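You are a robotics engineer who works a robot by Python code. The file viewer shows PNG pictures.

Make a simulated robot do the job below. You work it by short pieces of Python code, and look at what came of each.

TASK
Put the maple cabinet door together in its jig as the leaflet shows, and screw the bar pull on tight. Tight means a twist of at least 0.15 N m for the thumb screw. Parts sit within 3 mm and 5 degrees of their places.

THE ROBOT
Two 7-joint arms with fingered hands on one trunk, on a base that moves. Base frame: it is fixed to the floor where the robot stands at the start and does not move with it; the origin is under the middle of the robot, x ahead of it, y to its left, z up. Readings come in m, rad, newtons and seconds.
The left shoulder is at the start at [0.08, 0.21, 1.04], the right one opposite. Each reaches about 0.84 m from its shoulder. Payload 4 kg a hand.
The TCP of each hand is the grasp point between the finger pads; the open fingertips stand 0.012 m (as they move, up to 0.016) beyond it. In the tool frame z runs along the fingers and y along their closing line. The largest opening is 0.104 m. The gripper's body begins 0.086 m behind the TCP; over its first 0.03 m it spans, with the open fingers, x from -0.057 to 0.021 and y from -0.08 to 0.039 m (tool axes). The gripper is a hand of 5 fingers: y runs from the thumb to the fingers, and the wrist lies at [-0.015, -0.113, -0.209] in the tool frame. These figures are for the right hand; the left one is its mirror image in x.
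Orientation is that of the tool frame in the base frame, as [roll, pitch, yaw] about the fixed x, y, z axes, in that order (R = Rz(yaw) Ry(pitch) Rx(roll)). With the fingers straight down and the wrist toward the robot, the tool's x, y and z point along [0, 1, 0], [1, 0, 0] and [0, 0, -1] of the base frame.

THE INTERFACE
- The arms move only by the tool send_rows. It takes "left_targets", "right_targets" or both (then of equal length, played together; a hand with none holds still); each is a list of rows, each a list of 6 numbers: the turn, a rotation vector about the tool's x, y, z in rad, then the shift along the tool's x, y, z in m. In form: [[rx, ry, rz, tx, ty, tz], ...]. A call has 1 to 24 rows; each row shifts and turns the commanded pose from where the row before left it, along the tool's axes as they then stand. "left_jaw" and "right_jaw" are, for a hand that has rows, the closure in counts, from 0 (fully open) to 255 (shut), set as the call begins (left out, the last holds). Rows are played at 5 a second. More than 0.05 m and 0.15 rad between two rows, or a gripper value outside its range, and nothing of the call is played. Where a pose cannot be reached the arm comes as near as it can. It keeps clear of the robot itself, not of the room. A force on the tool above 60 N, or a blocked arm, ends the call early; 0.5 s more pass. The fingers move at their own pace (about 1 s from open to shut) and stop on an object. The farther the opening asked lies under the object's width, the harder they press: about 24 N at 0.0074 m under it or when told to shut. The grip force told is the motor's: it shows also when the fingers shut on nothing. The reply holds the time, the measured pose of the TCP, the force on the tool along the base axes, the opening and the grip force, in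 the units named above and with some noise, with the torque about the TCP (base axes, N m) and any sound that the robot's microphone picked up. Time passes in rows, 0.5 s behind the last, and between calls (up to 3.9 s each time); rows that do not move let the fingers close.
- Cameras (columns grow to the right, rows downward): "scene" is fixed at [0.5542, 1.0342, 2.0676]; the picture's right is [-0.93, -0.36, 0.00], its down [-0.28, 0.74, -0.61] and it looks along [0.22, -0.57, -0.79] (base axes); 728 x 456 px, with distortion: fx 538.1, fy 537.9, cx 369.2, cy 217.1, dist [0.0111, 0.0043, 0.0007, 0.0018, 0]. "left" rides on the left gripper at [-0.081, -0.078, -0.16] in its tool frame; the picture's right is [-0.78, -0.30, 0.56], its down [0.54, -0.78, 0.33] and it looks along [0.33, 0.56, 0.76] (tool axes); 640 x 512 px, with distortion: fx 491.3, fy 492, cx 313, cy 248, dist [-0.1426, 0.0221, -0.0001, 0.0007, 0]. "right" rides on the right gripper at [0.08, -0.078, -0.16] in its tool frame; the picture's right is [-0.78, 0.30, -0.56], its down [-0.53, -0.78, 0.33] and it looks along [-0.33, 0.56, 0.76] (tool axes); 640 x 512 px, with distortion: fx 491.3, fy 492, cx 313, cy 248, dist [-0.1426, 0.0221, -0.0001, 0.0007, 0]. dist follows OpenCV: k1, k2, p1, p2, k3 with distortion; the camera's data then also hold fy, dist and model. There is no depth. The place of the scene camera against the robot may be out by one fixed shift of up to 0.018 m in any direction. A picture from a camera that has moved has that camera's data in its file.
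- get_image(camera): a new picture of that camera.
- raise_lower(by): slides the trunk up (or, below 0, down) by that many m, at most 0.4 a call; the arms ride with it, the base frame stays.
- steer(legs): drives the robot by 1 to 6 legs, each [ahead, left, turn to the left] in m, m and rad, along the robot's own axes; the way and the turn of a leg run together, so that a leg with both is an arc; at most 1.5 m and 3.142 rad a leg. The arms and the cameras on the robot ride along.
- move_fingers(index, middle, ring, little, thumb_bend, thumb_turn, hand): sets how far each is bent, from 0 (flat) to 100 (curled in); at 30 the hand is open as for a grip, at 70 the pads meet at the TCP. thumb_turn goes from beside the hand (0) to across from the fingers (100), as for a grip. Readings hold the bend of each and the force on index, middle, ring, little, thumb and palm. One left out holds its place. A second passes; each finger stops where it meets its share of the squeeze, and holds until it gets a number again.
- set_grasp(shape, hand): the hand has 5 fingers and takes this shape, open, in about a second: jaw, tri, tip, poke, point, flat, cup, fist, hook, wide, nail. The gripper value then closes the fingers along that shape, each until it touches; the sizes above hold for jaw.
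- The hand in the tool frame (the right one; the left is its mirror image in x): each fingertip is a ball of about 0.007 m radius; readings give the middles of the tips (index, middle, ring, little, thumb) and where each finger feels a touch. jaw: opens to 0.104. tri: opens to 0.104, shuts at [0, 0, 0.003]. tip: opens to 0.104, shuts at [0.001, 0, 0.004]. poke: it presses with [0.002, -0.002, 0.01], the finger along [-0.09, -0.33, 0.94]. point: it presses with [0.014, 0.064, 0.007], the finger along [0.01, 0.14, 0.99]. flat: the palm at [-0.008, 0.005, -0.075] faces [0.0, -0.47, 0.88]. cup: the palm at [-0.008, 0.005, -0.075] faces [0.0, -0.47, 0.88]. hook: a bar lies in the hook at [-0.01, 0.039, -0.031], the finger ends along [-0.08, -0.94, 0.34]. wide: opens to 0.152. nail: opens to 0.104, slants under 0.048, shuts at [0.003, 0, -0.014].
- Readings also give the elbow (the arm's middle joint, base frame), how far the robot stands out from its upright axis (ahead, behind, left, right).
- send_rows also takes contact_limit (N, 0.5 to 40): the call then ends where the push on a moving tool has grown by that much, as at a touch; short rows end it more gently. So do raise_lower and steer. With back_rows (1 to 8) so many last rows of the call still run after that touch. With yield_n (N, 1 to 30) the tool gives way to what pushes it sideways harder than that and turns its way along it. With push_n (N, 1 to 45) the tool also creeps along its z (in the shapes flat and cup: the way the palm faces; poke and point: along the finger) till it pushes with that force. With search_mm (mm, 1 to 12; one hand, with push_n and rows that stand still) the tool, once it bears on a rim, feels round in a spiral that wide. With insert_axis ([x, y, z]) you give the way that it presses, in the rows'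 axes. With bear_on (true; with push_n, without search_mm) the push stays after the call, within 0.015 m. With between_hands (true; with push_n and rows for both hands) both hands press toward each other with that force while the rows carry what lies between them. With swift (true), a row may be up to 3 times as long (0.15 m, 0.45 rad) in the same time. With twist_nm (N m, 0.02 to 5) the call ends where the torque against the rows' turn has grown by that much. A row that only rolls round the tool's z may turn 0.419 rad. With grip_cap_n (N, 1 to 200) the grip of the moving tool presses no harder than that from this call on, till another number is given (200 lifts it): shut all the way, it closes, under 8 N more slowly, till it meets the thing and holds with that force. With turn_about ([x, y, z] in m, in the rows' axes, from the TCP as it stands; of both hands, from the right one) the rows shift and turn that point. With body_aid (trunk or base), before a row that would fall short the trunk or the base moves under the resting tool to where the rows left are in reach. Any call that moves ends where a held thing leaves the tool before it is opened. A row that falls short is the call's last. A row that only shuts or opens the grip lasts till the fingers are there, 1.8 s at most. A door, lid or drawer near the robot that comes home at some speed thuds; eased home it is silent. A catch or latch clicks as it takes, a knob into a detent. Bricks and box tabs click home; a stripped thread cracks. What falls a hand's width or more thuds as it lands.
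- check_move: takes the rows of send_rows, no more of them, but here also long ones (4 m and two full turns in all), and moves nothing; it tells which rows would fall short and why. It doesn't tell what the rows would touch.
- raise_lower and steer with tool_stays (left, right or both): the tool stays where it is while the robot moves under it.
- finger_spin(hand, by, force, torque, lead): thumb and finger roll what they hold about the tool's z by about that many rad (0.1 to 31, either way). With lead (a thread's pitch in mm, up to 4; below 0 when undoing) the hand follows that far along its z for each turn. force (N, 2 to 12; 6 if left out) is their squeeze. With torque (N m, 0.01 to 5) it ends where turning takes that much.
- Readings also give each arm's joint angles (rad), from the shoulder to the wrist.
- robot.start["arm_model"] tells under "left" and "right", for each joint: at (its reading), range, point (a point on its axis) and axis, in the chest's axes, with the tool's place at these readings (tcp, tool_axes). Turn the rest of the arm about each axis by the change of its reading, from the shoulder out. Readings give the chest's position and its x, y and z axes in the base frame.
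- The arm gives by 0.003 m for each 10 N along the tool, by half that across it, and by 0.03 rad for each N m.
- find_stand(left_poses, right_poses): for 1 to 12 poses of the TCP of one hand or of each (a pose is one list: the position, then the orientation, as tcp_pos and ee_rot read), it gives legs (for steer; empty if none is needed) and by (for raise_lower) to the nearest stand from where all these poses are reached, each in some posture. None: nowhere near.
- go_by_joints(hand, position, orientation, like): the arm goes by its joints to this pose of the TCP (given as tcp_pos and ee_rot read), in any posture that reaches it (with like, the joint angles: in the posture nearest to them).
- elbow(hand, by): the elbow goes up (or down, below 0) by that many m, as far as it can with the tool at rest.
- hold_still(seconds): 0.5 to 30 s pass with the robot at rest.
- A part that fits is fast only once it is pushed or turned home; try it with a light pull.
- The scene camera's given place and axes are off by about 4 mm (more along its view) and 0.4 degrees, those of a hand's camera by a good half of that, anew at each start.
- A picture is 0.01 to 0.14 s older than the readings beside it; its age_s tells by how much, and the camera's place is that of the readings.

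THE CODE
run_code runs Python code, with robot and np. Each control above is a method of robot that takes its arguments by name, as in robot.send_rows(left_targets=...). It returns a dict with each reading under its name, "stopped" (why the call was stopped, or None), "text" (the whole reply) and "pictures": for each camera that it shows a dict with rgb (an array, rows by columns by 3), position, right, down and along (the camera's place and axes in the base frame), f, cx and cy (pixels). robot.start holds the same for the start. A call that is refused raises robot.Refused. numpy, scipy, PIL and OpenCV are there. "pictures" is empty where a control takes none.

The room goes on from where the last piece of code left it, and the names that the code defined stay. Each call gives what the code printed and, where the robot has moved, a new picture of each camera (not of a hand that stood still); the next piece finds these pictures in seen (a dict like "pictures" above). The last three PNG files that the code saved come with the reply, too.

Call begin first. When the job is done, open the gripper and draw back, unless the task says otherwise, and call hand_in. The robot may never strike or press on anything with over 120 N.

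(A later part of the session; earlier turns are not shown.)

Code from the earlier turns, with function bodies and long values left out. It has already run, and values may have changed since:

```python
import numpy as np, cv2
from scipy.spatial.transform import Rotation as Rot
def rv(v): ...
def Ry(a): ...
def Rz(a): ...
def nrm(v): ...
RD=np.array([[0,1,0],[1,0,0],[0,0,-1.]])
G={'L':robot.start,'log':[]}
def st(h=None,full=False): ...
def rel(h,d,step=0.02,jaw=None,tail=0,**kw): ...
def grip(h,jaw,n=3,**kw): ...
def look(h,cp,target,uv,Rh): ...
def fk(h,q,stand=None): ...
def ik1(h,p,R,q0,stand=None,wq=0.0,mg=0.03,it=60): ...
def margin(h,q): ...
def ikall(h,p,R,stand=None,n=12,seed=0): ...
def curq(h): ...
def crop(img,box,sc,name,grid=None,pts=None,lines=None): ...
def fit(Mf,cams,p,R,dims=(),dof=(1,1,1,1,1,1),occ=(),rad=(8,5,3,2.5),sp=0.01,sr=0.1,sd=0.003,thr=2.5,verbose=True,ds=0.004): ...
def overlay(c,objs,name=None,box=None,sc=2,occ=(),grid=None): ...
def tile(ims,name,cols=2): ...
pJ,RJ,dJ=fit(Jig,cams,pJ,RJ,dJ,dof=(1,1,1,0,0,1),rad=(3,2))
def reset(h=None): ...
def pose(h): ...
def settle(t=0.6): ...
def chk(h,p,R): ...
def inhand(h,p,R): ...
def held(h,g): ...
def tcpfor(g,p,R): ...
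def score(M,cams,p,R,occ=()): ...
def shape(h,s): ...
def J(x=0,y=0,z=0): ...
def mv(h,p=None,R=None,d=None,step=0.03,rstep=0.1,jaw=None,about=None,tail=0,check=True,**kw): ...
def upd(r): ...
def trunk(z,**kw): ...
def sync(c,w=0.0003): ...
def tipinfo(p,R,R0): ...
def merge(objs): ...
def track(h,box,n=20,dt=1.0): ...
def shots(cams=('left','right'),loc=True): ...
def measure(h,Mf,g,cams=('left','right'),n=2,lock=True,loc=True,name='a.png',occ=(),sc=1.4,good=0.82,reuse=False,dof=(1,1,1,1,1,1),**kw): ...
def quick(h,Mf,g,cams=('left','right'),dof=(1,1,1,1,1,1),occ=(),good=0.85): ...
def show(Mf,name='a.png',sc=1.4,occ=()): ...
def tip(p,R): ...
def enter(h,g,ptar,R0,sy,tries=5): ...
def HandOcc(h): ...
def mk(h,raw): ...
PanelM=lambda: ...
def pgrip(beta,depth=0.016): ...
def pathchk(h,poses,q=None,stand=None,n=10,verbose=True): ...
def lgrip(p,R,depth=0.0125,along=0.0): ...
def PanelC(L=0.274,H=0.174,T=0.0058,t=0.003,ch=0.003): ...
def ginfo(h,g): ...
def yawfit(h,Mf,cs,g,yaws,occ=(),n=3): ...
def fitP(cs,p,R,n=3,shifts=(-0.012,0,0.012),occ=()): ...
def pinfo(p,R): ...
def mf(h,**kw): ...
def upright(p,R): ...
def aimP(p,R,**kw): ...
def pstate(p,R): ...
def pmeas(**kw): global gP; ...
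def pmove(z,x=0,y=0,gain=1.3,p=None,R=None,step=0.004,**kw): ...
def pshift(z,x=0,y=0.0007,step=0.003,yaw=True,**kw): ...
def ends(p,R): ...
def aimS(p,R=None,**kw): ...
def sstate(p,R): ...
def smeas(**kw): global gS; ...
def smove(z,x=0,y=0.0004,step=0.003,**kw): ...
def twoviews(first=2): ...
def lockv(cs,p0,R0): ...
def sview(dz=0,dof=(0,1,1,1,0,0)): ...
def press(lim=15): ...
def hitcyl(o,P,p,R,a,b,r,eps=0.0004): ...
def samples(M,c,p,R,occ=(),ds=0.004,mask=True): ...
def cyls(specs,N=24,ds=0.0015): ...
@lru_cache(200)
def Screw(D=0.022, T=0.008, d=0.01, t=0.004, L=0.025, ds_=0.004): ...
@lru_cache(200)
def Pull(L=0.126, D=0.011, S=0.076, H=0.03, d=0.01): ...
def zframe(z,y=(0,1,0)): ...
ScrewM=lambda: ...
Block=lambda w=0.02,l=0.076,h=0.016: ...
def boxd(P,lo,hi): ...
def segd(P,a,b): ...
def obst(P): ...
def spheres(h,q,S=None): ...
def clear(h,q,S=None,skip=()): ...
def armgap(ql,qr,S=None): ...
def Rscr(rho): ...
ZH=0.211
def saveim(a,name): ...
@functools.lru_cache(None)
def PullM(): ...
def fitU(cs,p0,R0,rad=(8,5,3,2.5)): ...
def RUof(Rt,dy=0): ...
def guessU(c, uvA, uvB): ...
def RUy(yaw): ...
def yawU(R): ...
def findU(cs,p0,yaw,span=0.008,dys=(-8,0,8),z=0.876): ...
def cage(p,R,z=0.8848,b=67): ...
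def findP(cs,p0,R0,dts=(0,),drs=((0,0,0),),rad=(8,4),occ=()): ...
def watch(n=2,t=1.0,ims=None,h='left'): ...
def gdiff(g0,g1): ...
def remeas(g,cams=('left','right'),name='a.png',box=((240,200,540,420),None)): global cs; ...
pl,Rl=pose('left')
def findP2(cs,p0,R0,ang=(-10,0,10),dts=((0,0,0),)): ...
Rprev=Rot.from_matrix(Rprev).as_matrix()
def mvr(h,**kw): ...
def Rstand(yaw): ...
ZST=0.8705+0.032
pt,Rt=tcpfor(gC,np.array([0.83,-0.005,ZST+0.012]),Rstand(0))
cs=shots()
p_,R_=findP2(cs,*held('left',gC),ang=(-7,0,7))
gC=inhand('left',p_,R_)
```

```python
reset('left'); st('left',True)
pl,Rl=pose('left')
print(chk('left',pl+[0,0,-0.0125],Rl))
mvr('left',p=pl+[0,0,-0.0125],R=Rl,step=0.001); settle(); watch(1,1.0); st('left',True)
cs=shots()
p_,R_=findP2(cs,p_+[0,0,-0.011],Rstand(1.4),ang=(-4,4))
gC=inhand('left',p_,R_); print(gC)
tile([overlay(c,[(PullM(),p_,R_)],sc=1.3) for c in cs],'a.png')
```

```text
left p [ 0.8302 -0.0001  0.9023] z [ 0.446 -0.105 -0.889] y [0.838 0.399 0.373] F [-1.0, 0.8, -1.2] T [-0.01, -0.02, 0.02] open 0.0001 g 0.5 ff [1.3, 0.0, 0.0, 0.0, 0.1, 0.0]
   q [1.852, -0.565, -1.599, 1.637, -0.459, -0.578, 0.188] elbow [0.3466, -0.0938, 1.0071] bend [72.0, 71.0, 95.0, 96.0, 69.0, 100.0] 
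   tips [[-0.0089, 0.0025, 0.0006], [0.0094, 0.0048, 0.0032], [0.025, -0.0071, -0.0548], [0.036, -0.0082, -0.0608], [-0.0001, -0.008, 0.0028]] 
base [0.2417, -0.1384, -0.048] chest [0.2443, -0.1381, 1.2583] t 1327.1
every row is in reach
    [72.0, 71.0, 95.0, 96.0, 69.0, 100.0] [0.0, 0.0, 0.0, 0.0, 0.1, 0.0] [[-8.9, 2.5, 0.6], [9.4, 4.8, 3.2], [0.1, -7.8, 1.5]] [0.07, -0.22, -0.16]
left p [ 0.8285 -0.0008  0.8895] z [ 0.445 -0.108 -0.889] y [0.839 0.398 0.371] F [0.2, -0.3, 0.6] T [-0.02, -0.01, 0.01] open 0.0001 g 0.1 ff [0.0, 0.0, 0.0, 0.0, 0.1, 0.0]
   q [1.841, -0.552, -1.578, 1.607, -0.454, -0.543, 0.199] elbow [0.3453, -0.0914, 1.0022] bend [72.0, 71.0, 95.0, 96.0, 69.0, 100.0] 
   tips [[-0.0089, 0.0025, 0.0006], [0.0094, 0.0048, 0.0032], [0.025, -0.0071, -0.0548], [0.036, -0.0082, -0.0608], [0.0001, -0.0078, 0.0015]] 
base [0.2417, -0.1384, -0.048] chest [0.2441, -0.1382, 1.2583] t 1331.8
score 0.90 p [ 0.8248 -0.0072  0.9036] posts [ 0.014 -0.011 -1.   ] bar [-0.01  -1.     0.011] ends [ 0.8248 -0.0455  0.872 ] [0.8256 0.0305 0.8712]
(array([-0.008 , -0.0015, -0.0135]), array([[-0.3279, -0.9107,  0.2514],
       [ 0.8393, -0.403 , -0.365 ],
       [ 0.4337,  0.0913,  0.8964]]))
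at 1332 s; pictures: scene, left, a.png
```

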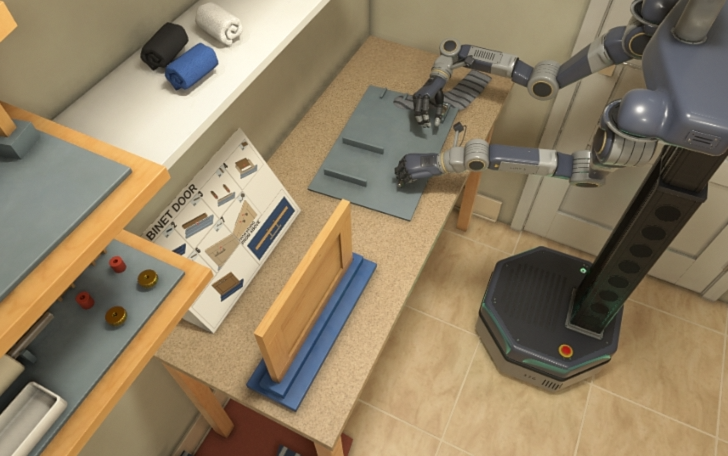

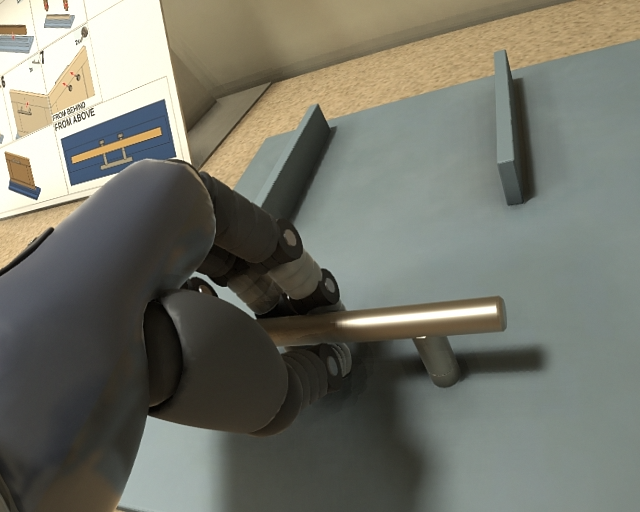

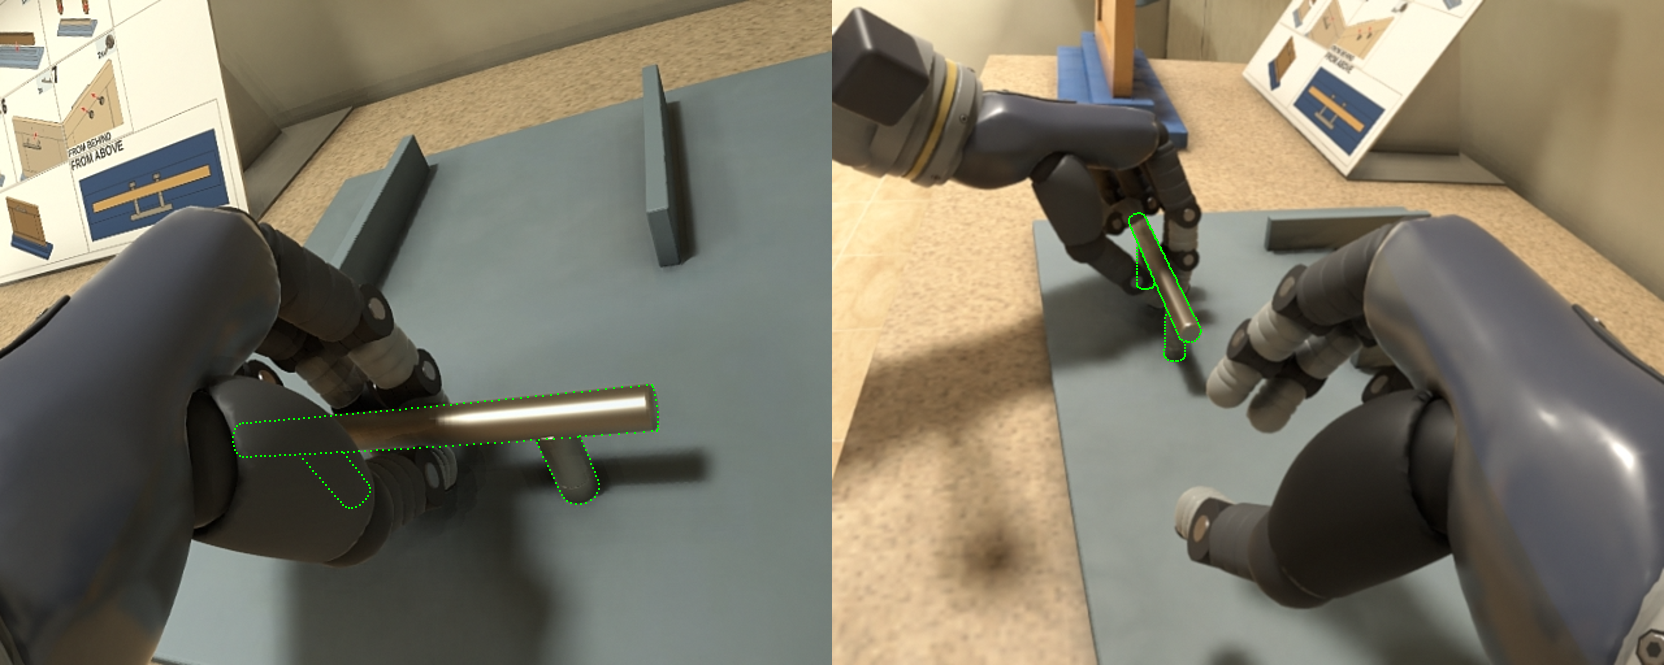

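```python
pS,RS=p_,R_
mf('left',index=67,middle=66,thumb_bend=67)
mf('left',index=61,middle=60,thumb_bend=64)
mf('left',index=55,middle=54,thumb_bend=63)
pl,Rl=pose('left')
print(chk('left',pl-Rl[:,2]*0.04+[0,0,0.004],Rl))
cs=shots()
tile([overlay(c,[(PullM(),pS,RS)],sc=1.3) for c in cs],'a.png')
```

```text
bend [68.0, 66.0, 95.0, 96.0, 68.0, 100.0] ff [0.1, 0.1, 0.0, 0.1, 0.0, 0.1] tips [[-6.5, 11.2, 3.7], [10.7, 11.8, 3.9], [-0.2, -12.2, 2.9]] g 0.1
bend [61.0, 60.0, 95.0, 96.0, 65.0, 100.0] ff [0.1, 0.0, 0.0, 0.0, 0.0, 0.0] tips [[-6.1, 19.0, 4.3], [11.1, 20.7, 4.4], [-0.1, -16.2, 2.7]] g 0.2
bend [56.0, 54.0, 95.0, 96.0, 64.0, 100.0] ff [0.0, 0.1, 0.0, 0.1, 0.0, 0.1] tips [[-5.5, 26.0, 4.2], [10.4, 28.0, 3.8], [0.6, -16.4, 3.3]] g 0.0
every row is in reach
at 1334 s; pictures: scene, left, a.png
```

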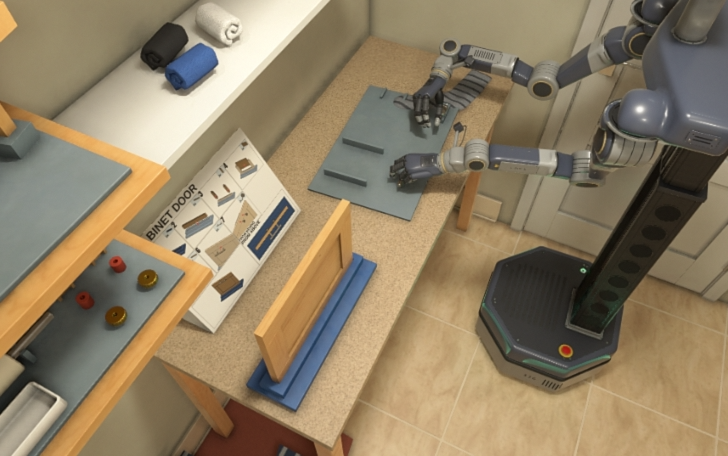

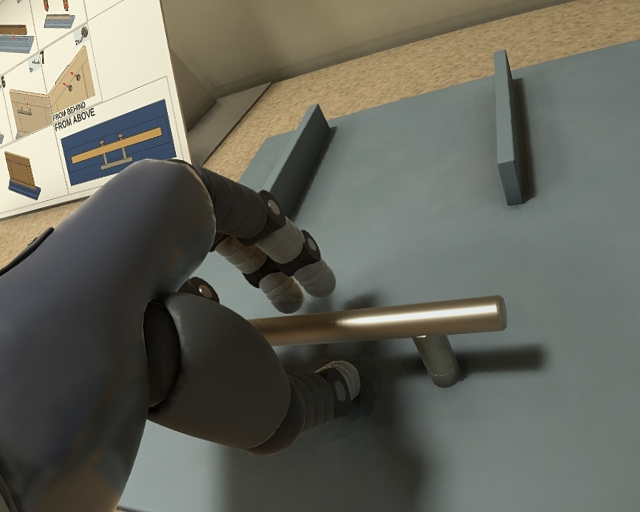

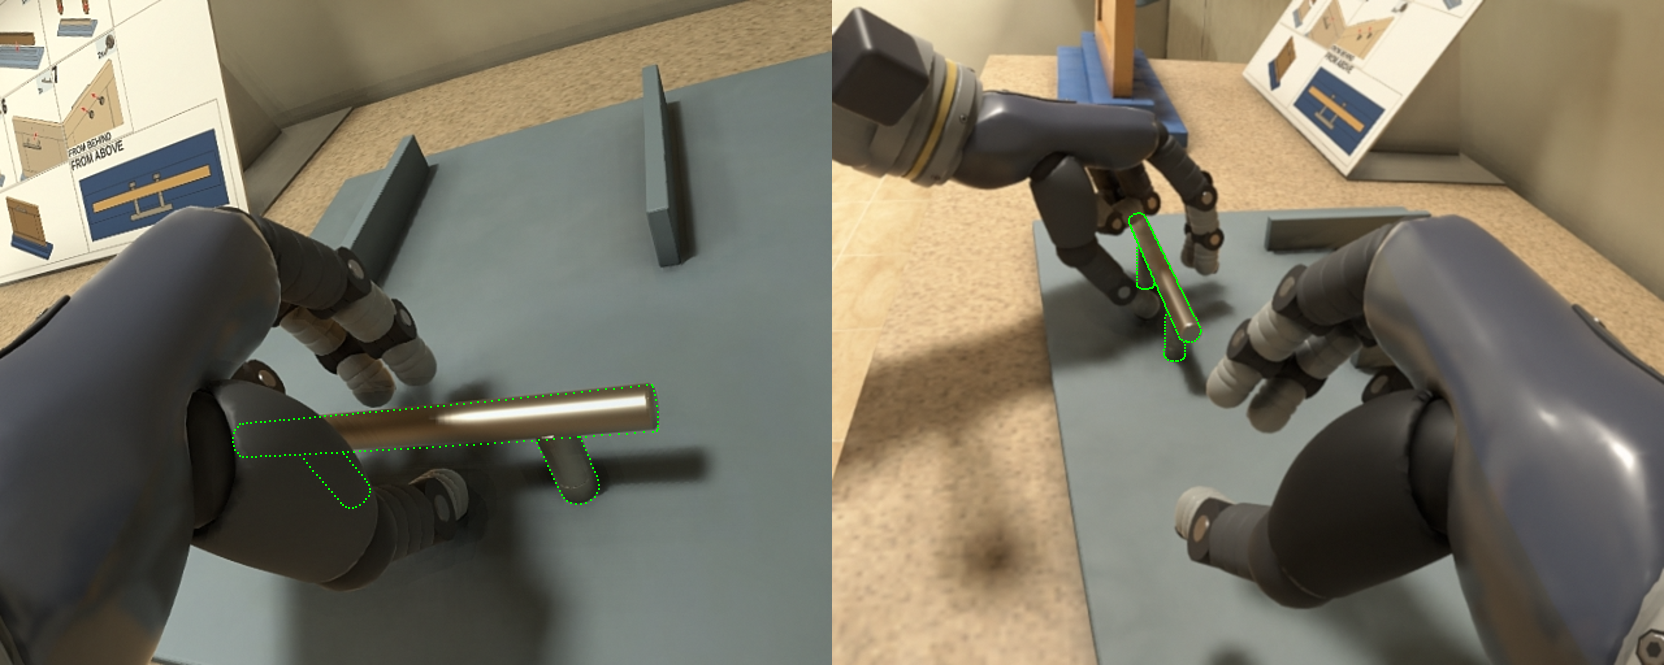

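```python
mvr('left',p=pl-Rl[:,2]*0.035,R=Rl,step=0.003)
mvr('left',d=[-0.01,0.02,0.05],step=0.01); settle()
Rw=Rz(-60)@RD
print(chk('left',[0.80,0.03,1.0],Rw))
q,w,m=pathchk('left',[([0.80,0.03,1.0],Rz(-20)@RD),([0.81,0.0,0.98],Rw),([pS[0],pS[1],0.9],Rz(-90)@RD)])
print(clear('left',q))
st('left',True)
```

```text
left hand would fall short: row 1, 2, 3, 4, 5, 6, 7, 8, 9, 10, 11, 12 (row 1: joint 1 at its end (1 is at the shoulder); short by 0.003 m and 0.122 rad; another posture of the arm reaches the last pose; with body_aid the robot looks for a place from which the rows are in reach)
left [0.8  0.03 1.  ] err 0.2982 margin 0.03 q [ 1.84 -0.75 -1.73  2.02 -0.61 -1.98 -1.26] elbow [ 0.356 -0.135  1.038]
left [0.81 0.   0.98] err 0.3514 margin 0.03 q [ 1.84 -0.4  -1.69  1.93  0.22 -1.98 -1.12] elbow [ 0.337 -0.05   0.982]
left [ 0.825 -0.007  0.9  ] err 0.3514 margin 0.03 q [ 1.84 -0.39 -1.63  1.71  0.23 -1.98 -1.63] elbow [ 0.336 -0.048  0.981]
(0.023, 'table', 14)
left p [0.8042 0.023  0.9714] z [ 0.446 -0.106 -0.889] y [0.838 0.399 0.373] F [-0.2, -0.6, -0.3] T [0.03, 0.02, 0.01] open 0.0281 g 0.1 ff [0.0, 0.0, 0.0, 0.0, 0.0, 0.0]
   q [1.854, -0.606, -1.62, 1.887, -0.389, -0.813, 0.042] elbow [0.3492, -0.1032, 1.0106] bend [56.0, 54.0, 95.0, 96.0, 64.0, 100.0] 
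   tips [[-0.0055, 0.026, 0.0042], [0.0104, 0.028, 0.0038], [0.025, -0.0071, -0.0548], [0.036, -0.0082, -0.0608], [0.0006, -0.0164, 0.0033]] 
base [0.2417, -0.1384, -0.048] chest [0.244, -0.1382, 1.2584] t 1339.3
at 1339 s; pictures: scene, left
```

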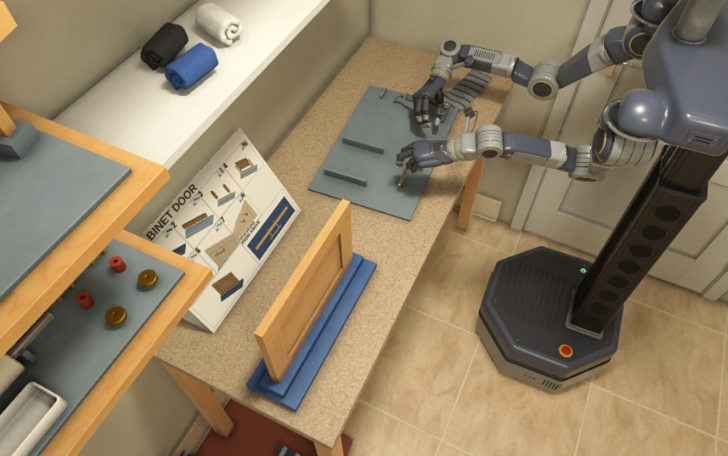

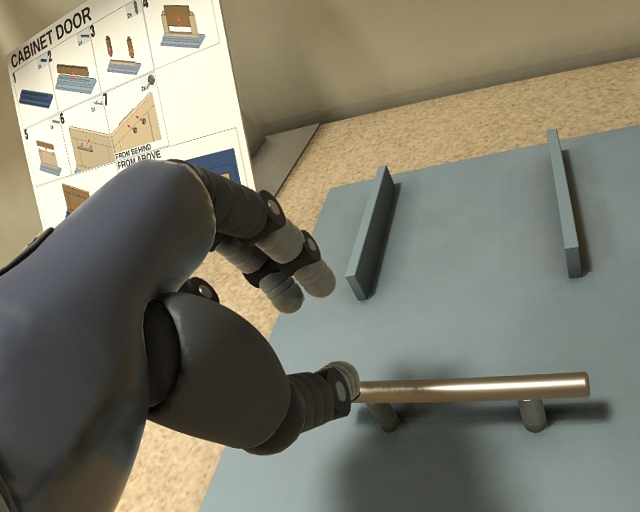

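```python
def RG(beta,sg):
    z=RJ@np.array([np.cos(np.radians(beta)),0,-np.sin(np.radians(beta))]); y=sg*RJ[:,1]
    return np.c_[np.cross(y,z),y,z]
print(ZH)
pD=J(-0.0095-0.032,0,ZH)
SD=(0.52,0.12,np.radians(55),1.29)
qr0=np.array([0.3,1.05,-0.45,0.75,1.7,-1.6,0.5])
qrs=[]
for yy in (-0.038,0.038):
    q,e=ik1('right',J(0.022,yy,ZH),Rscr(30),qr0,SD,wq=0.1); qrs.append(q); print(q.round(2),round(e,4),round(margin('right',q),2),clear('right',q,SD,skip=('door',)))
for sg in (1,-1):
    for beta in (0,20,40,60):
        R=RG(beta,sg); p=pD+R[:,2]*0.005
        sols=ikall('left',p,R,stand=SD,n=16)
        out=[]
        for q in sols:
            el=fk('left',q,SD)[2][3]
            out.append((round(margin('left',q),2),q.round(2).tolist(),el.round(2).tolist(),clear('left',q,SD,skip=('door',)),round(min(armgap(q,x,SD) for x in qrs),3)))
        out.sort(key=lambda t:-t[0])
        print(sg,beta,len(out))
        for o in out[:2]: print('    ',o)
```

```text
0.211
[ 0.68  0.83 -0.74  1.15  1.8  -1.58  0.66] 0.0 0.43 (0.065, 'leaf', 12)
[ 0.4   0.97 -0.55  0.81  1.71 -1.55  0.56] 0.0 0.45 (0.065, 'leaf', 12)
1 0 8
     (0.71, [-1.0, 0.02, 0.53, 1.86, -0.2, -0.32, 1.75], [0.38, 0.29, 0.99], (0.152, 'jig', 14), 0.089)
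     (0.6, [1.27, -0.2, -1.6, 1.86, 0.24, -0.32, 1.14], [0.41, 0.24, 1.0], (0.152, 'jig', 14), 0.089)
1 20 6
     (0.59, [0.49, 0.35, -1.15, 1.97, -0.19, -0.91, 1.85], [0.39, 0.4, 1.01], (0.171, 'jig', 14), 0.093)
     (0.59, [-0.36, 0.17, -0.15, 1.98, -0.15, -0.86, 1.51], [0.42, 0.32, 0.99], (0.171, 'jig', 14), 0.093)
1 40 8
     (0.62, [-0.35, 0.42, -0.24, 1.95, -0.2, -1.37, 1.38], [0.48, 0.37, 1.01], (0.192, 'jig', 14), 0.093)
     (0.62, [-1.21, 0.55, 0.82, 1.95, -0.38, -1.26, 0.97], [0.53, 0.25, 1.03], (0.161, 'table', 5), 0.093)
1 60 7
     (0.58, [-1.29, 0.9, 0.91, 1.79, -0.82, -1.41, 0.68], [0.6, 0.22, 1.09], (0.176, 'table', 5), 0.089)
     (0.49, [0.27, 1.67, -1.67, 1.79, -2.31, 1.39, -0.81], [0.47, 0.59, 1.32], (0.202, 'wood', 13), 0.089)
-1 0 3
     (0.71, [0.52, 0.78, -0.99, 1.25, -0.97, 1.3, 0.16], [0.39, 0.51, 1.07], (0.134, 'table', 21), 0.091)
     (0.53, [0.31, 0.65, -0.56, 1.25, -1.26, 1.47, 0.24], [0.43, 0.47, 1.04], (0.134, 'table', 21), 0.091)
-1 20 4
     (0.79, [0.55, 1.05, -1.19, 1.3, -0.99, 1.22, 0.53], [0.39, 0.56, 1.13], (0.2, 'table', 21), 0.088)
     (0.56, [0.38, 0.84, -0.75, 1.3, -1.34, 1.45, 0.63], [0.43, 0.51, 1.08], (0.2, 'table', 21), 0.088)
-1 40 4
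     (0.78, [0.47, 1.37, -1.4, 1.23, -0.87, 1.23, 0.8], [0.41, 0.6, 1.23], (0.182, 'wood', 18), 0.081)
     (0.54, [0.36, 1.11, -0.97, 1.23, 1.85, -1.47, -2.21], [0.44, 0.56, 1.15], (0.182, 'wood', 18), 0.081)
-1 60 3
     (0.57, [0.29, 1.53, -1.46, 1.02, -0.88, 1.43, 1.04], [0.47, 0.59, 1.28], (0.13, 'wood', 12), 0.07)
     (0.38, [0.22, 1.32, -1.05, 1.02, 1.86, -1.63, -1.99], [0.49, 0.58, 1.21], (0.13, 'wood', 12), 0.07)
at 1339 s; pictures: none, as the robot has not moved
```

```python
BETA=20
bar=-RS[:,1]; bar[2]=0; bar=nrm(bar); print(bar,pS)
def Rpick(bar,beta=BETA):
    y=-bar; x0=np.cross(y,[0,0,-1.]); z=np.cos(np.radians(beta))*np.array([0,0,-1.])+np.sin(np.radians(beta))*x0
    return np.c_[np.cross(y,z),y,z]
RPk=Rpick(bar); print(RPk.round(2))
for S in [None,(0.30,-0.10,-0.04,1.28),(0.33,-0.14,-0.04,1.30)]:
    print(S)
    for q in ikall('left',pS+RPk[:,2]*0.005,RPk,stand=S,n=16):
        print('  ',round(margin('left',q),2),q.round(2),fk('left',q,S)[2][3].round(2),clear('left',q,S))
```

```text
[0.0103 0.9999 0.    ] [ 0.8248 -0.0072  0.9036]
[[ 0.94 -0.01  0.34]
 [-0.01 -1.   -0.  ]
 [ 0.34 -0.   -0.94]]
None
   0.89 [ 0.75  0.92 -1.22  1.22 -1.75  1.12  1.71] [0.5  0.23 1.07] (0.044, 'table', 13)
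   0.73 [ 0.77  1.33 -1.83  1.22 -1.11  0.71  1.64] [0.54 0.27 1.19] (0.044, 'table', 13)
   0.56 [ 0.4   0.65 -0.44  1.22  0.9  -1.45 -1.58] [0.49 0.13 1.01] (0.044, 'table', 13)
   0.52 [-0.43  1.48  2.05  1.22  2.18  1.41  0.47] [ 0.59 -0.09  1.24] (0.044, 'table', 13)
   0.35 [-0.52  1.11  1.52  1.22 -0.42 -1.65 -2.38] [ 0.55 -0.09  1.12] (0.044, 'table', 13)
(0.3, -0.1, -0.04, 1.28)
   0.93 [ 0.83  0.78 -1.33  1.44 -1.92  1.08  1.86] [0.52 0.27 1.06] (0.044, 'table', 13)
   0.65 [ 0.59  0.52 -0.79  1.44 -2.22  1.34  1.71] [0.49 0.19 1.01] (0.044, 'table', 13)
   0.6 [ 0.43  0.46 -0.54  1.44  0.83 -1.41 -1.5 ] [0.49 0.16 1.  ] (0.044, 'table', 13)
   0.44 [-0.63  1.46  2.13  1.44  2.28  1.39  0.37] [ 0.61 -0.09  1.26] (0.044, 'table', 13)
   0.4 [ 0.69  1.49 -2.16  1.44 -0.89  0.36  1.68] [0.61 0.3  1.27] (0.044, 'table', 13)
   0.36 [-0.47  0.5   0.74  1.44  0.37 -1.64 -1.83] [0.49 0.03 1.01] (0.044, 'table', 13)
   0.33 [-0.77  0.94  1.54  1.44 -0.23 -1.68 -2.31] [ 0.54 -0.08  1.1 ] (0.044, 'table', 13)
   0.03 [ 0.47  1.72 -2.54  1.44 -2.69 -0.28 -2.47] [0.65 0.24 1.34] (0.044, 'table', 13)
(0.33, -0.14, -0.04, 1.3)
   0.84 [ 1.03  0.65 -1.35  1.51  1.17 -1.16 -1.42] [0.5  0.22 1.06] (0.044, 'table', 13)
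   0.83 [ 1.03  0.66 -1.37  1.51 -1.96  1.14  1.73] [0.5  0.23 1.06] (0.044, 'table', 13)
   0.72 [ 1.01  1.1  -1.84  1.51 -1.53  0.71  1.82] [0.55 0.3  1.17] (0.044, 'table', 13)
   0.56 [ 0.64  0.36 -0.64  1.51 -2.29  1.45  1.53] [0.48 0.13 1.01] (0.044, 'table', 13)
   0.51 [ 0.47  0.32 -0.41  1.51  0.79 -1.5  -1.65] [0.48 0.11 1.01] (0.044, 'table', 13)
   0.39 [ 0.12  0.3   0.04  1.51 -2.47  1.57  1.41] [0.49 0.07 1.01] (0.044, 'table', 13)
   0.38 [-0.54  1.43  2.19  1.51  2.28  1.44  0.21] [ 0.66 -0.11  1.27] (0.044, 'table', 13)
   0.25 [-0.75  0.76  1.49  1.51 -0.05 -1.76 -2.31] [ 0.55 -0.09  1.08] (0.044, 'table', 13)
   0.03 [ 0.62  1.67 -2.54  1.51 -2.69 -0.27 -2.63] [0.66 0.24 1.35] (0.044, 'table', 13)
at 1339 s; pictures: none, as the robot has not moved
```

```python
mv('right',p=[0.76,-0.25,1.03],step=0.02)
mvr('left',d=[0,0.02,0.05],step=0.01); settle()
def gbj(h,p,R,like):
    r=upd(robot.go_by_joints(hand=h,position=[float(v) for v in p],orientation=[float(v) for v in Rot.from_matrix(R).as_euler('xyz')],like=[float(v) for v in like])); reset(h); settle(); return r
pt=np.array([0.80,0.02,1.02])
q,e=ik1('left',pt,RPk,np.array([0.5,0.7,-0.7,1.4,0.95,-1.4,-1.5]),wq=0.1); print(q.round(2),e)
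q0=curq('left')
for t in np.linspace(0,1,7):
    qq=q0+(q-q0)*t; f=fk('left',qq); print(f[0].round(3),clear('left',qq),round(armgap(qq,curq('right')),3))
```

```text
Traceback (most recent call last):
  File "code223", line 2, in <module>
    mvr('left',d=[0,0.02,0.05],step=0.01); settle()
    ~~~^^^^^^^^^^^^^^^^^^^^^^^^^^^^^^^^^^
  File "code217", line 3, in mvr
    r=mv(h,**kw)
RuntimeError: left hand would fall short: row 1, 2, 3, 4, 6 (row 1: joint 1 at its end (1 is at the shoulder); short by 0.008 m and 0.0 rad; another posture of the arm reaches the last pose; with body_aid the robot looks for a place from which the rows are in reach)
at 1341 s; pictures: scene, right
```

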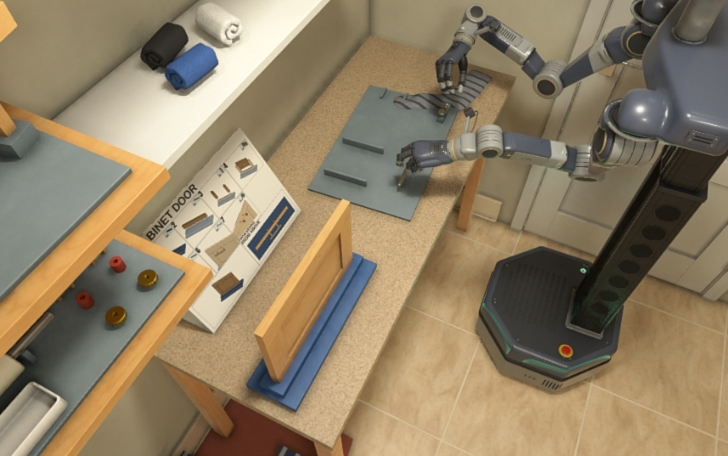

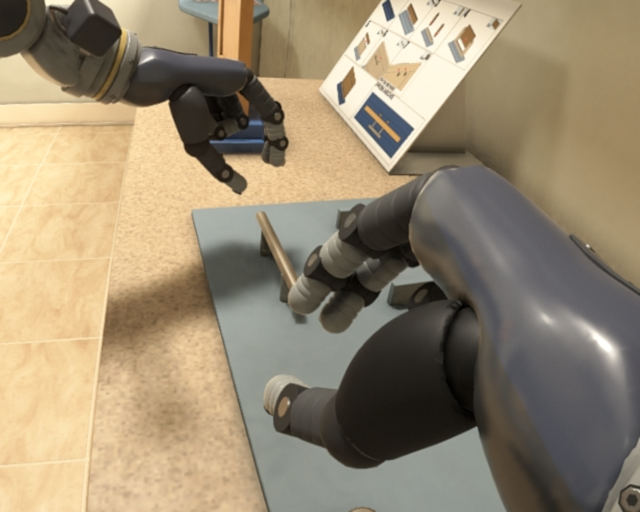

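```python
trunk(1.32); settle()
def gbj(h,p,R,like):
    r=upd(robot.go_by_joints(hand=h,position=[float(v) for v in p],orientation=[float(v) for v in Rot.from_matrix(R).as_euler('xyz')],like=[float(v) for v in like])); reset(h); settle(); return r
pt=np.array([0.80,0.02,1.04])
q,e=ik1('left',pt,RPk,np.array([0.5,0.7,-0.7,1.4,0.95,-1.4,-1.5]),wq=0.1); print(q.round(2),e)
q0=curq('left')
for t in np.linspace(0,1,7):
    qq=q0+(q-q0)*t; f=fk('left',qq); print(f[0].round(3),clear('left',qq),round(armgap(qq,curq('right')),3))
```

```text
[ 0.77  0.86 -0.91  1.43  1.24 -1.45 -1.34] 3.6273996994514827e-08
[0.803 0.023 1.033] (0.173, 'table', 15) 0.166
[ 0.759 -0.003  0.942] (0.087, 'table', 13) 0.184
[0.722 0.008 0.886] (0.03, 'table', 13) 0.239
[0.71  0.036 0.868] (0.011, 'table', 13) 0.25
[0.727 0.059 0.89 ] (0.033, 'table', 13) 0.25
[0.764 0.057 0.949] (0.092, 'table', 13) 0.25
[0.8  0.02 1.04] (0.185, 'table', 13) 0.196
at 1344 s; pictures: scene, right, left
```

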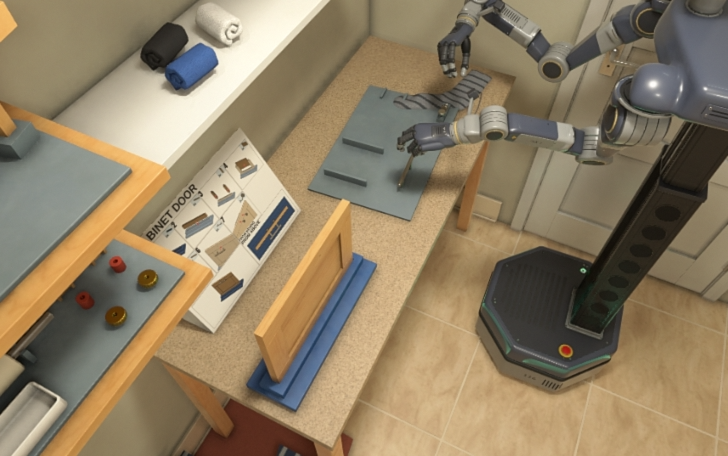

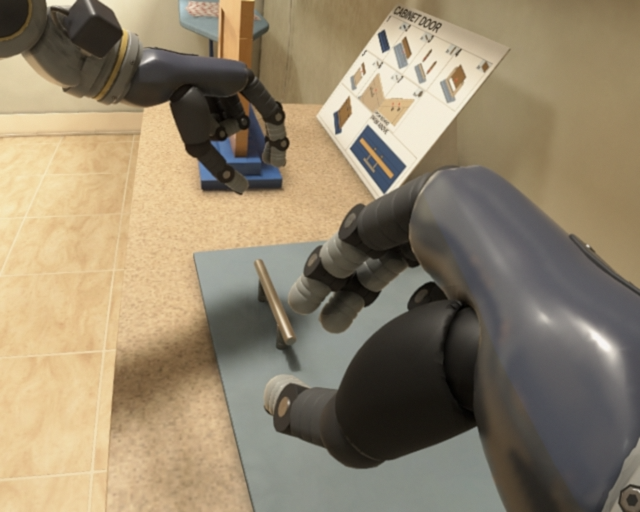

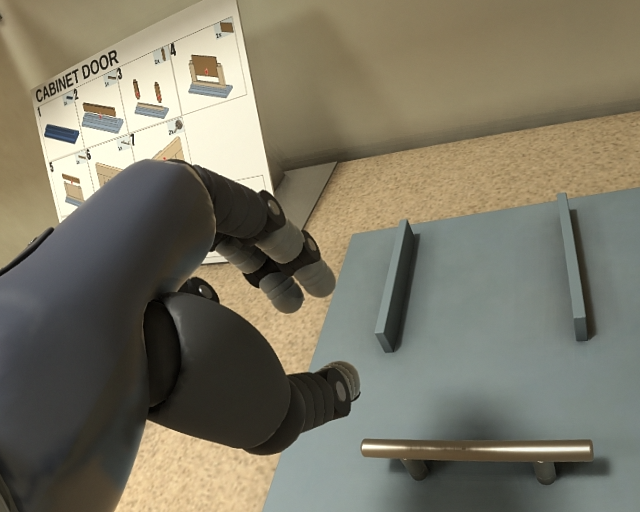

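```python
pl,Rl=pose('left'); q=curq('left')
def nullstep(h,q,p,R,j,dv,S=None):
    for i in range(10):
        q2=q.copy(); q2[j]+=dv/10
        q,e=ik1(h,p,R,q2,S,wq=0.0)
    return q
def swing(h,q,p,R,j,target,S=None):
    for i in range(60):
        if abs(q[j]-target)<0.03: break
        q2=q.copy(); q2[j]+=np.clip(target-q[j],-0.12,0.12)
        q,e=ik1(h,p,R,q2,S,wq=0.0)
    return q
way=[q]
for t in (1.3,0.8,0.3):
    way.append(swing('left',way[-1],pl,Rl,0,t))
for a,b in zip(way[:-1],way[1:]):
    zs=[fk('left',a+(b-a)*t)[0] for t in np.linspace(0,1,5)]
    print(b.round(2),fk('left',b)[2][3].round(3),np.round(np.max([np.linalg.norm(z-pl) for z in zs]),3))
qq,w,m=pathchk('left',[([0.80,0.03,1.04],Rz(-20)@Ry(-20)@RD),(pt,RPk)],q=way[-1])
```

```text
[ 1.84 -0.65 -1.57  1.88 -0.39 -0.78 -0.01] [ 0.35  -0.116  1.082] 0.003
[ 1.84 -0.65 -1.57  1.88 -0.39 -0.78 -0.01] [ 0.35  -0.116  1.082] 0.003
[ 1.84 -0.65 -1.57  1.88 -0.39 -0.78 -0.01] [ 0.35  -0.116  1.082] 0.003
left [0.8  0.03 1.04] err 0.1345 margin 0.03 q [ 1.84 -0.11 -1.67  1.94  0.46 -1.26 -0.49] elbow [0.318 0.031 1.022]
left [0.8  0.02 1.04] err 0.4076 margin 0.03 q [ 1.84 -0.44 -1.55  2.    0.27 -1.98 -1.84] elbow [ 0.339 -0.063  1.049]
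at 1344 s; pictures: none, as the robot has not moved
```

```python
def jac(h,q,S=None):
    p0,R0=fk(h,q,S)[:2]; Jm=np.zeros((6,7))
    for i in range(7):
        qq=q.copy(); qq[i]+=1e-4; p1,R1=fk(h,qq,S)[:2]
        Jm[:3,i]=(p1-p0)/1e-4; Jm[3:,i]=Rot.from_matrix(R1@R0.T).as_rotvec()/1e-4
    return Jm
def nullpath(h,q,dirv,n,ds=0.05,S=None):
    p,R=fk(h,q,S)[:2]; out=[q.copy()]; prev=None
    for i in range(n):
        Jm=jac(h,q,S); v=np.linalg.svd(Jm)[2][-1]
        if prev is None:
            if (fk(h,q+v*0.01,S)[2][3]-fk(h,q,S)[2][3])@np.array(dirv)<0: v=-v
        elif v@prev<0: v=-v
        prev=v; q=q+v*ds
        for k in range(2):
            p1,R1=fk(h,q,S)[:2]; e=np.r_[p-p1,Rot.from_matrix(R@R1.T).as_rotvec()]
            q=q+np.linalg.pinv(jac(h,q,S))@e
        out.append(q.copy())
    return out
NP=nullpath('left',curq('left'),[0,1,0],70)
for q in NP[::5]: print(q.round(2),fk('left',q)[2][3].round(3),round(margin('left',q),2))
```

```text
[ 1.86 -0.61 -1.61  1.88 -0.39 -0.81  0.04] [ 0.351 -0.104  1.074] 0.01
[ 1.88 -0.48 -1.73  1.88 -0.4  -0.86  0.2 ] [ 0.346 -0.069  1.052] -0.01
[ 1.95 -0.36 -1.88  1.88 -0.4  -0.91  0.34] [ 0.345 -0.035  1.038] -0.08
[ 2.06 -0.28 -2.05  1.88 -0.4  -0.95  0.45] [ 0.346 -0.007  1.029] -0.19
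[ 2.2  -0.22 -2.24  1.88 -0.4  -0.97  0.52] [0.347 0.012 1.025] -0.34
[ 2.36 -0.19 -2.42  1.88 -0.39 -0.99  0.57] [0.349 0.027 1.023] -0.49
[ 2.52 -0.17 -2.61  1.89 -0.39 -1.    0.61] [0.35  0.038 1.022] -0.65
[ 2.68 -0.16 -2.79  1.89 -0.38 -1.01  0.64] [0.352 0.047 1.021] -0.82
[ 2.85 -0.15 -2.98  1.89 -0.38 -1.02  0.67] [0.353 0.055 1.021] -0.98
[ 3.02 -0.15 -3.16  1.89 -0.37 -1.03  0.7 ] [0.355 0.063 1.021] -1.15
[ 3.19 -0.15 -3.34  1.89 -0.37 -1.04  0.72] [0.356 0.07  1.021] -1.32
[ 3.35 -0.16 -3.53  1.89 -0.36 -1.05  0.75] [0.358 0.078 1.021] -1.48
[ 3.52 -0.17 -3.71  1.89 -0.36 -1.06  0.79] [0.36  0.088 1.022] -1.65
[ 3.68 -0.2  -3.9   1.89 -0.35 -1.07  0.82] [0.363 0.099 1.023] -1.81
[ 3.83 -0.23 -4.08  1.89 -0.34 -1.09  0.88] [0.367 0.114 1.026] -1.96
at 1344 s; pictures: none, as the robot has not moved
```

```python
trunk(1.45); settle()
pt=np.array([0.80,0.02,1.17])
q,e=ik1('left',pt,RPk,np.array([0.5,0.7,-0.7,1.4,0.95,-1.4,-1.5]),wq=0.1); print(q.round(2),e)
try:
    r=gbj('left',pt,RPk,q); print(r['stopped'])
except robot.Refused as ex: print('refused',ex)
st('left',True)
```

```text
[ 0.77  0.86 -0.91  1.43  1.24 -1.45 -1.34] 3.603148137842816e-08
None
left p [0.8002 0.0209 1.1709] z [ 0.34  0.   -0.94] y [-0.009 -1.    -0.003] F [-0.4, -0.2, -0.3] T [0.02, 0.02, 0.01] open 0.0282 g 0.0 ff [0.1, 0.0, 0.1, 0.0, 0.0, 0.0]
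   q [0.756, 0.843, -0.88, 1.454, 1.21, -1.478, -1.332] elbow [0.4837, 0.2151, 1.2379] bend [56.0, 54.0, 95.0, 96.0, 64.0, 100.0] 
   tips [[-0.0055, 0.026, 0.0042], [0.0104, 0.028, 0.0038], [0.025, -0.0071, -0.0548], [0.036, -0.0082, -0.0608], [0.0006, -0.0164, 0.0033]] 
base [0.2417, -0.1384, -0.048] chest [0.2452, -0.1383, 1.4491] t 1351.3
at 1351 s; pictures: scene, right, left
```

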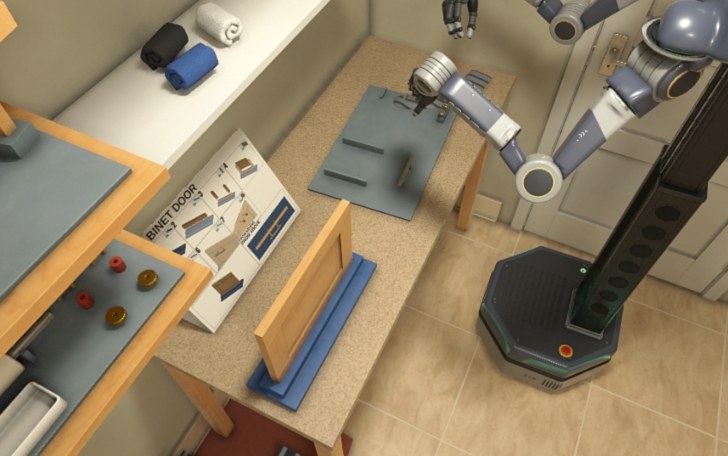

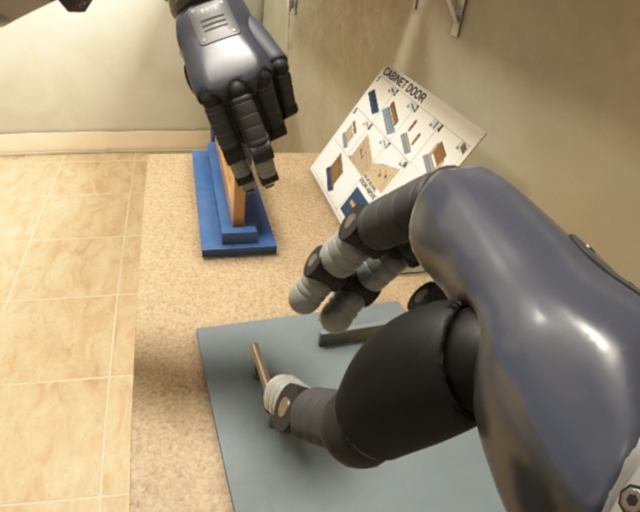

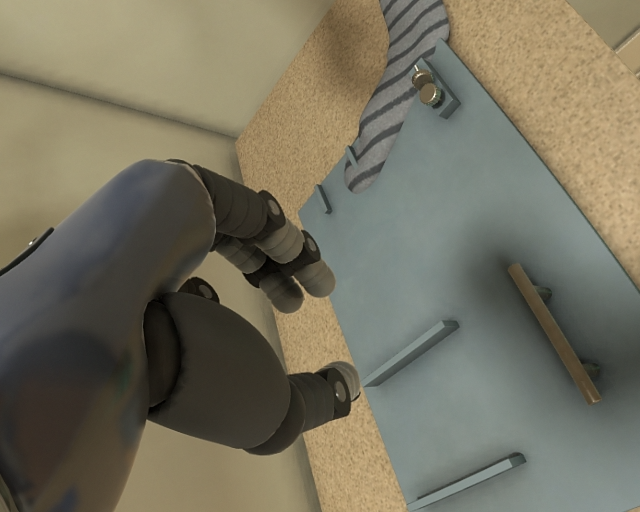

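```python
trunk(1.29); settle()
shape('left','wide'); st('left',True)
for j in (30,45,60):
    grip('left',j,4); L=G['L']; print(j,L['left_opening'],L['left_bend'],(np.array(L['left_fingertips'])*1000).round(1).tolist())
shape('left','tip'); st('left',True)
for b in (25,20,15,10,5):
    mf('left',index=b,thumb_bend=b); print(G['L']['left_opening'])
```

```text
left p [0.8001 0.0204 1.0109] z [ 0.34  0.   -0.94] y [-0.009 -1.    -0.003] F [-0.2, -1.2, -0.1] T [-0.05, -0.03, 0.01] open 0.1477 g 0.0 ff [0.0, 0.0, 0.1, 0.0, 0.0, 0.0]
   q [0.75, 0.834, -0.874, 1.447, 1.203, -1.478, -1.342] elbow [0.4817, 0.2172, 1.0822] bend [15.0, 19.0, 20.0, 14.0, 0.0, 100.0] 
   tips [[-0.0073, 0.0817, -0.0137], [0.0108, 0.0776, -0.0102], [0.0277, 0.0752, -0.0121], [0.0457, 0.0683, -0.0272], [0.0021, -0.0815, -0.0131]] 
base [0.2417, -0.1384, -0.048] chest [0.2442, -0.1384, 1.2945] t 1356.1
30 0.1349 [22.0, 22.0, 20.0, 11.0, 0.0, 100.0] [[-6.4, 72.7, -6.8], [11.3, 74.2, -6.0], [27.9, 74.7, -8.7], [44.4, 70.5, -30.3], [0.1, -73.9, -7.5]]
45 0.125 [24.0, 24.0, 23.0, 16.0, 0.0, 100.0] [[-6.5, 69.8, -4.4], [10.6, 69.7, -2.6], [26.8, 69.6, -6.1], [43.0, 67.6, -27.1], [0.1, -69.8, -4.0]]
60 0.117 [28.0, 27.0, 26.0, 23.0, 13.0, 97.0] [[-5.8, 63.5, -1.4], [11.2, 65.0, -0.3], [26.8, 65.3, -3.3], [43.2, 62.8, -22.8], [0.1, -65.4, -2.1]]
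left p [0.8001 0.0204 1.0109] z [ 0.34  0.   -0.94] y [-0.009 -1.    -0.003] F [0.7, -0.2, -0.9] T [0.01, 0.02, 0.02] open 0.0977 g 0.0 ff [0.0, 0.0, 0.1, 0.1, 0.0, 0.1]
   q [0.752, 0.834, -0.874, 1.449, 1.203, -1.477, -1.342] elbow [0.4817, 0.2172, 1.0822] bend [30.0, 92.0, 93.0, 93.0, 34.0, 98.0] 
   tips [[-0.0003, 0.0581, 0.0015], [0.0096, -0.0034, -0.045], [0.0251, -0.0078, -0.0517], [0.037, -0.0082, -0.0575], [-0.0006, -0.0604, 0.0006]] 
base [0.2417, -0.1384, -0.048] chest [0.2442, -0.1383, 1.2945] t 1361.8
bend [26.0, 93.0, 95.0, 95.0, 33.0, 97.0] ff [0.0, 0.0, 0.0, 0.0, 0.0, 0.0] tips [[-7.2, 64.5, 0.4], [8.9, -3.8, -47.4], [-0.3, -63.0, 0.5]] g 0.1
0.1127
bend [20.0, 93.0, 95.0, 95.0, 11.0, 98.0] ff [0.1, 0.1, 0.1, 0.0, 0.0, 0.0] tips [[-7.6, 71.4, -4.0], [8.9, -3.8, -47.4], [-0.2, -67.3, -1.8]] g 0.1
0.125
bend [15.0, 93.0, 95.0, 95.0, 9.0, 97.0] ff [0.1, 0.0, 0.0, 0.1, 0.0, 0.0] tips [[-8.3, 79.0, -7.8], [8.9, -3.8, -47.4], [1.5, -70.9, -3.7]] g 0.0
0.1354
bend [9.0, 93.0, 95.0, 95.0, 9.0, 97.0] ff [0.0, 0.1, 0.0, 0.0, 0.1, 0.0] tips [[-9.9, 86.2, -14.3], [8.9, -3.8, -47.4], [1.2, -75.4, -6.6]] g 0.0
0.1469
bend [5.0, 93.0, 95.0, 95.0, 0.0, 97.0] ff [0.0, 0.1, 0.1, 0.0, 0.0, 0.0] tips [[-10.7, 91.0, -18.1], [8.9, -3.8, -47.4], [2.0, -75.6, -6.6]] g 0.0
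0.1533
at 1367 s; pictures: scene, right, left
```

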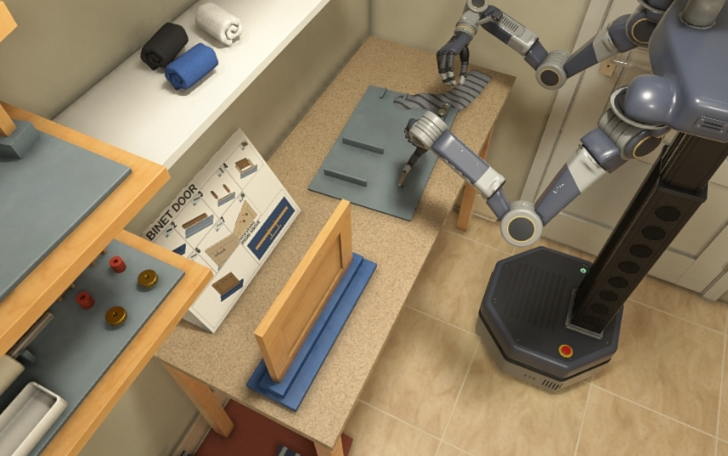

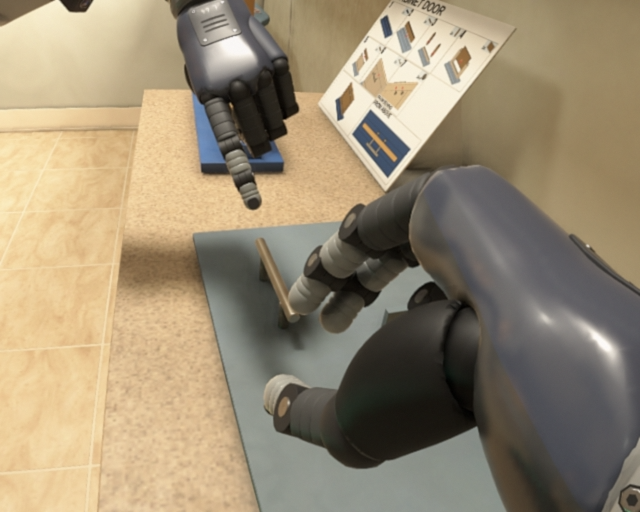

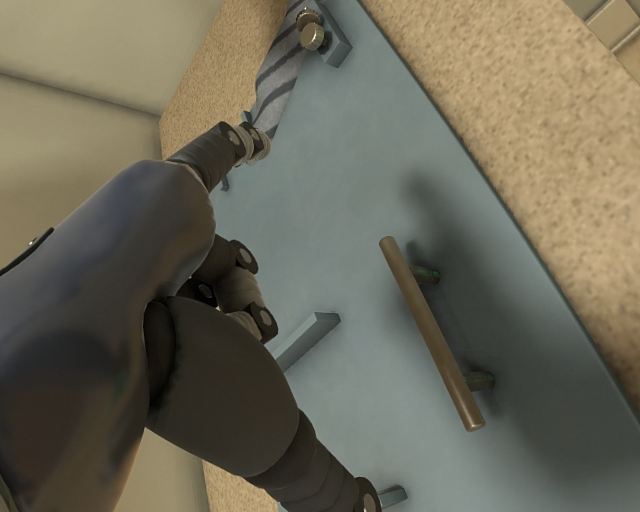

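```python
mf('left',index=20,thumb_bend=19)
p,R=look('right',[0.62,-0.20,1.06],[0.80,0.02,1.02],(170,250),Rz(40)@Ry(-40)@RD)
print(p.round(3),R.round(2)); q,w,m=pathchk('right',[(p,R)]); print(armgap(curq('left'),q),clear('right',q))
cs=shots(('left',))
crop(cs[0]['rgb'],(150,100,300,220),6,'a.png',grid=10)
crop(cs[0]['rgb'],(260,400,440,512),5,'b.png',grid=10)
```

```text
bend [22.0, 93.0, 95.0, 95.0, 26.0, 97.0] ff [0.0, 0.0, 0.0, 0.0, 0.0, 0.0] tips [[-7.6, 69.6, -1.2], [8.9, -3.8, -47.4], [0.3, -67.8, -3.0]] g 0.0
[ 0.785 -0.098  1.028] [[-0.83  0.35  0.43]
 [ 0.55  0.45  0.7 ]
 [ 0.05  0.82 -0.57]]
right [ 0.785 -0.098  1.028] err 0.0000 margin 0.43 q [ 0.24  0.31 -0.55  1.4   1.69 -0.72 -1.42] elbow [ 0.382 -0.384  1.004]
0.05810951703649731 (0.118, 'table', 11)
at 1368 s; pictures: scene, left, a.png, b.png
```

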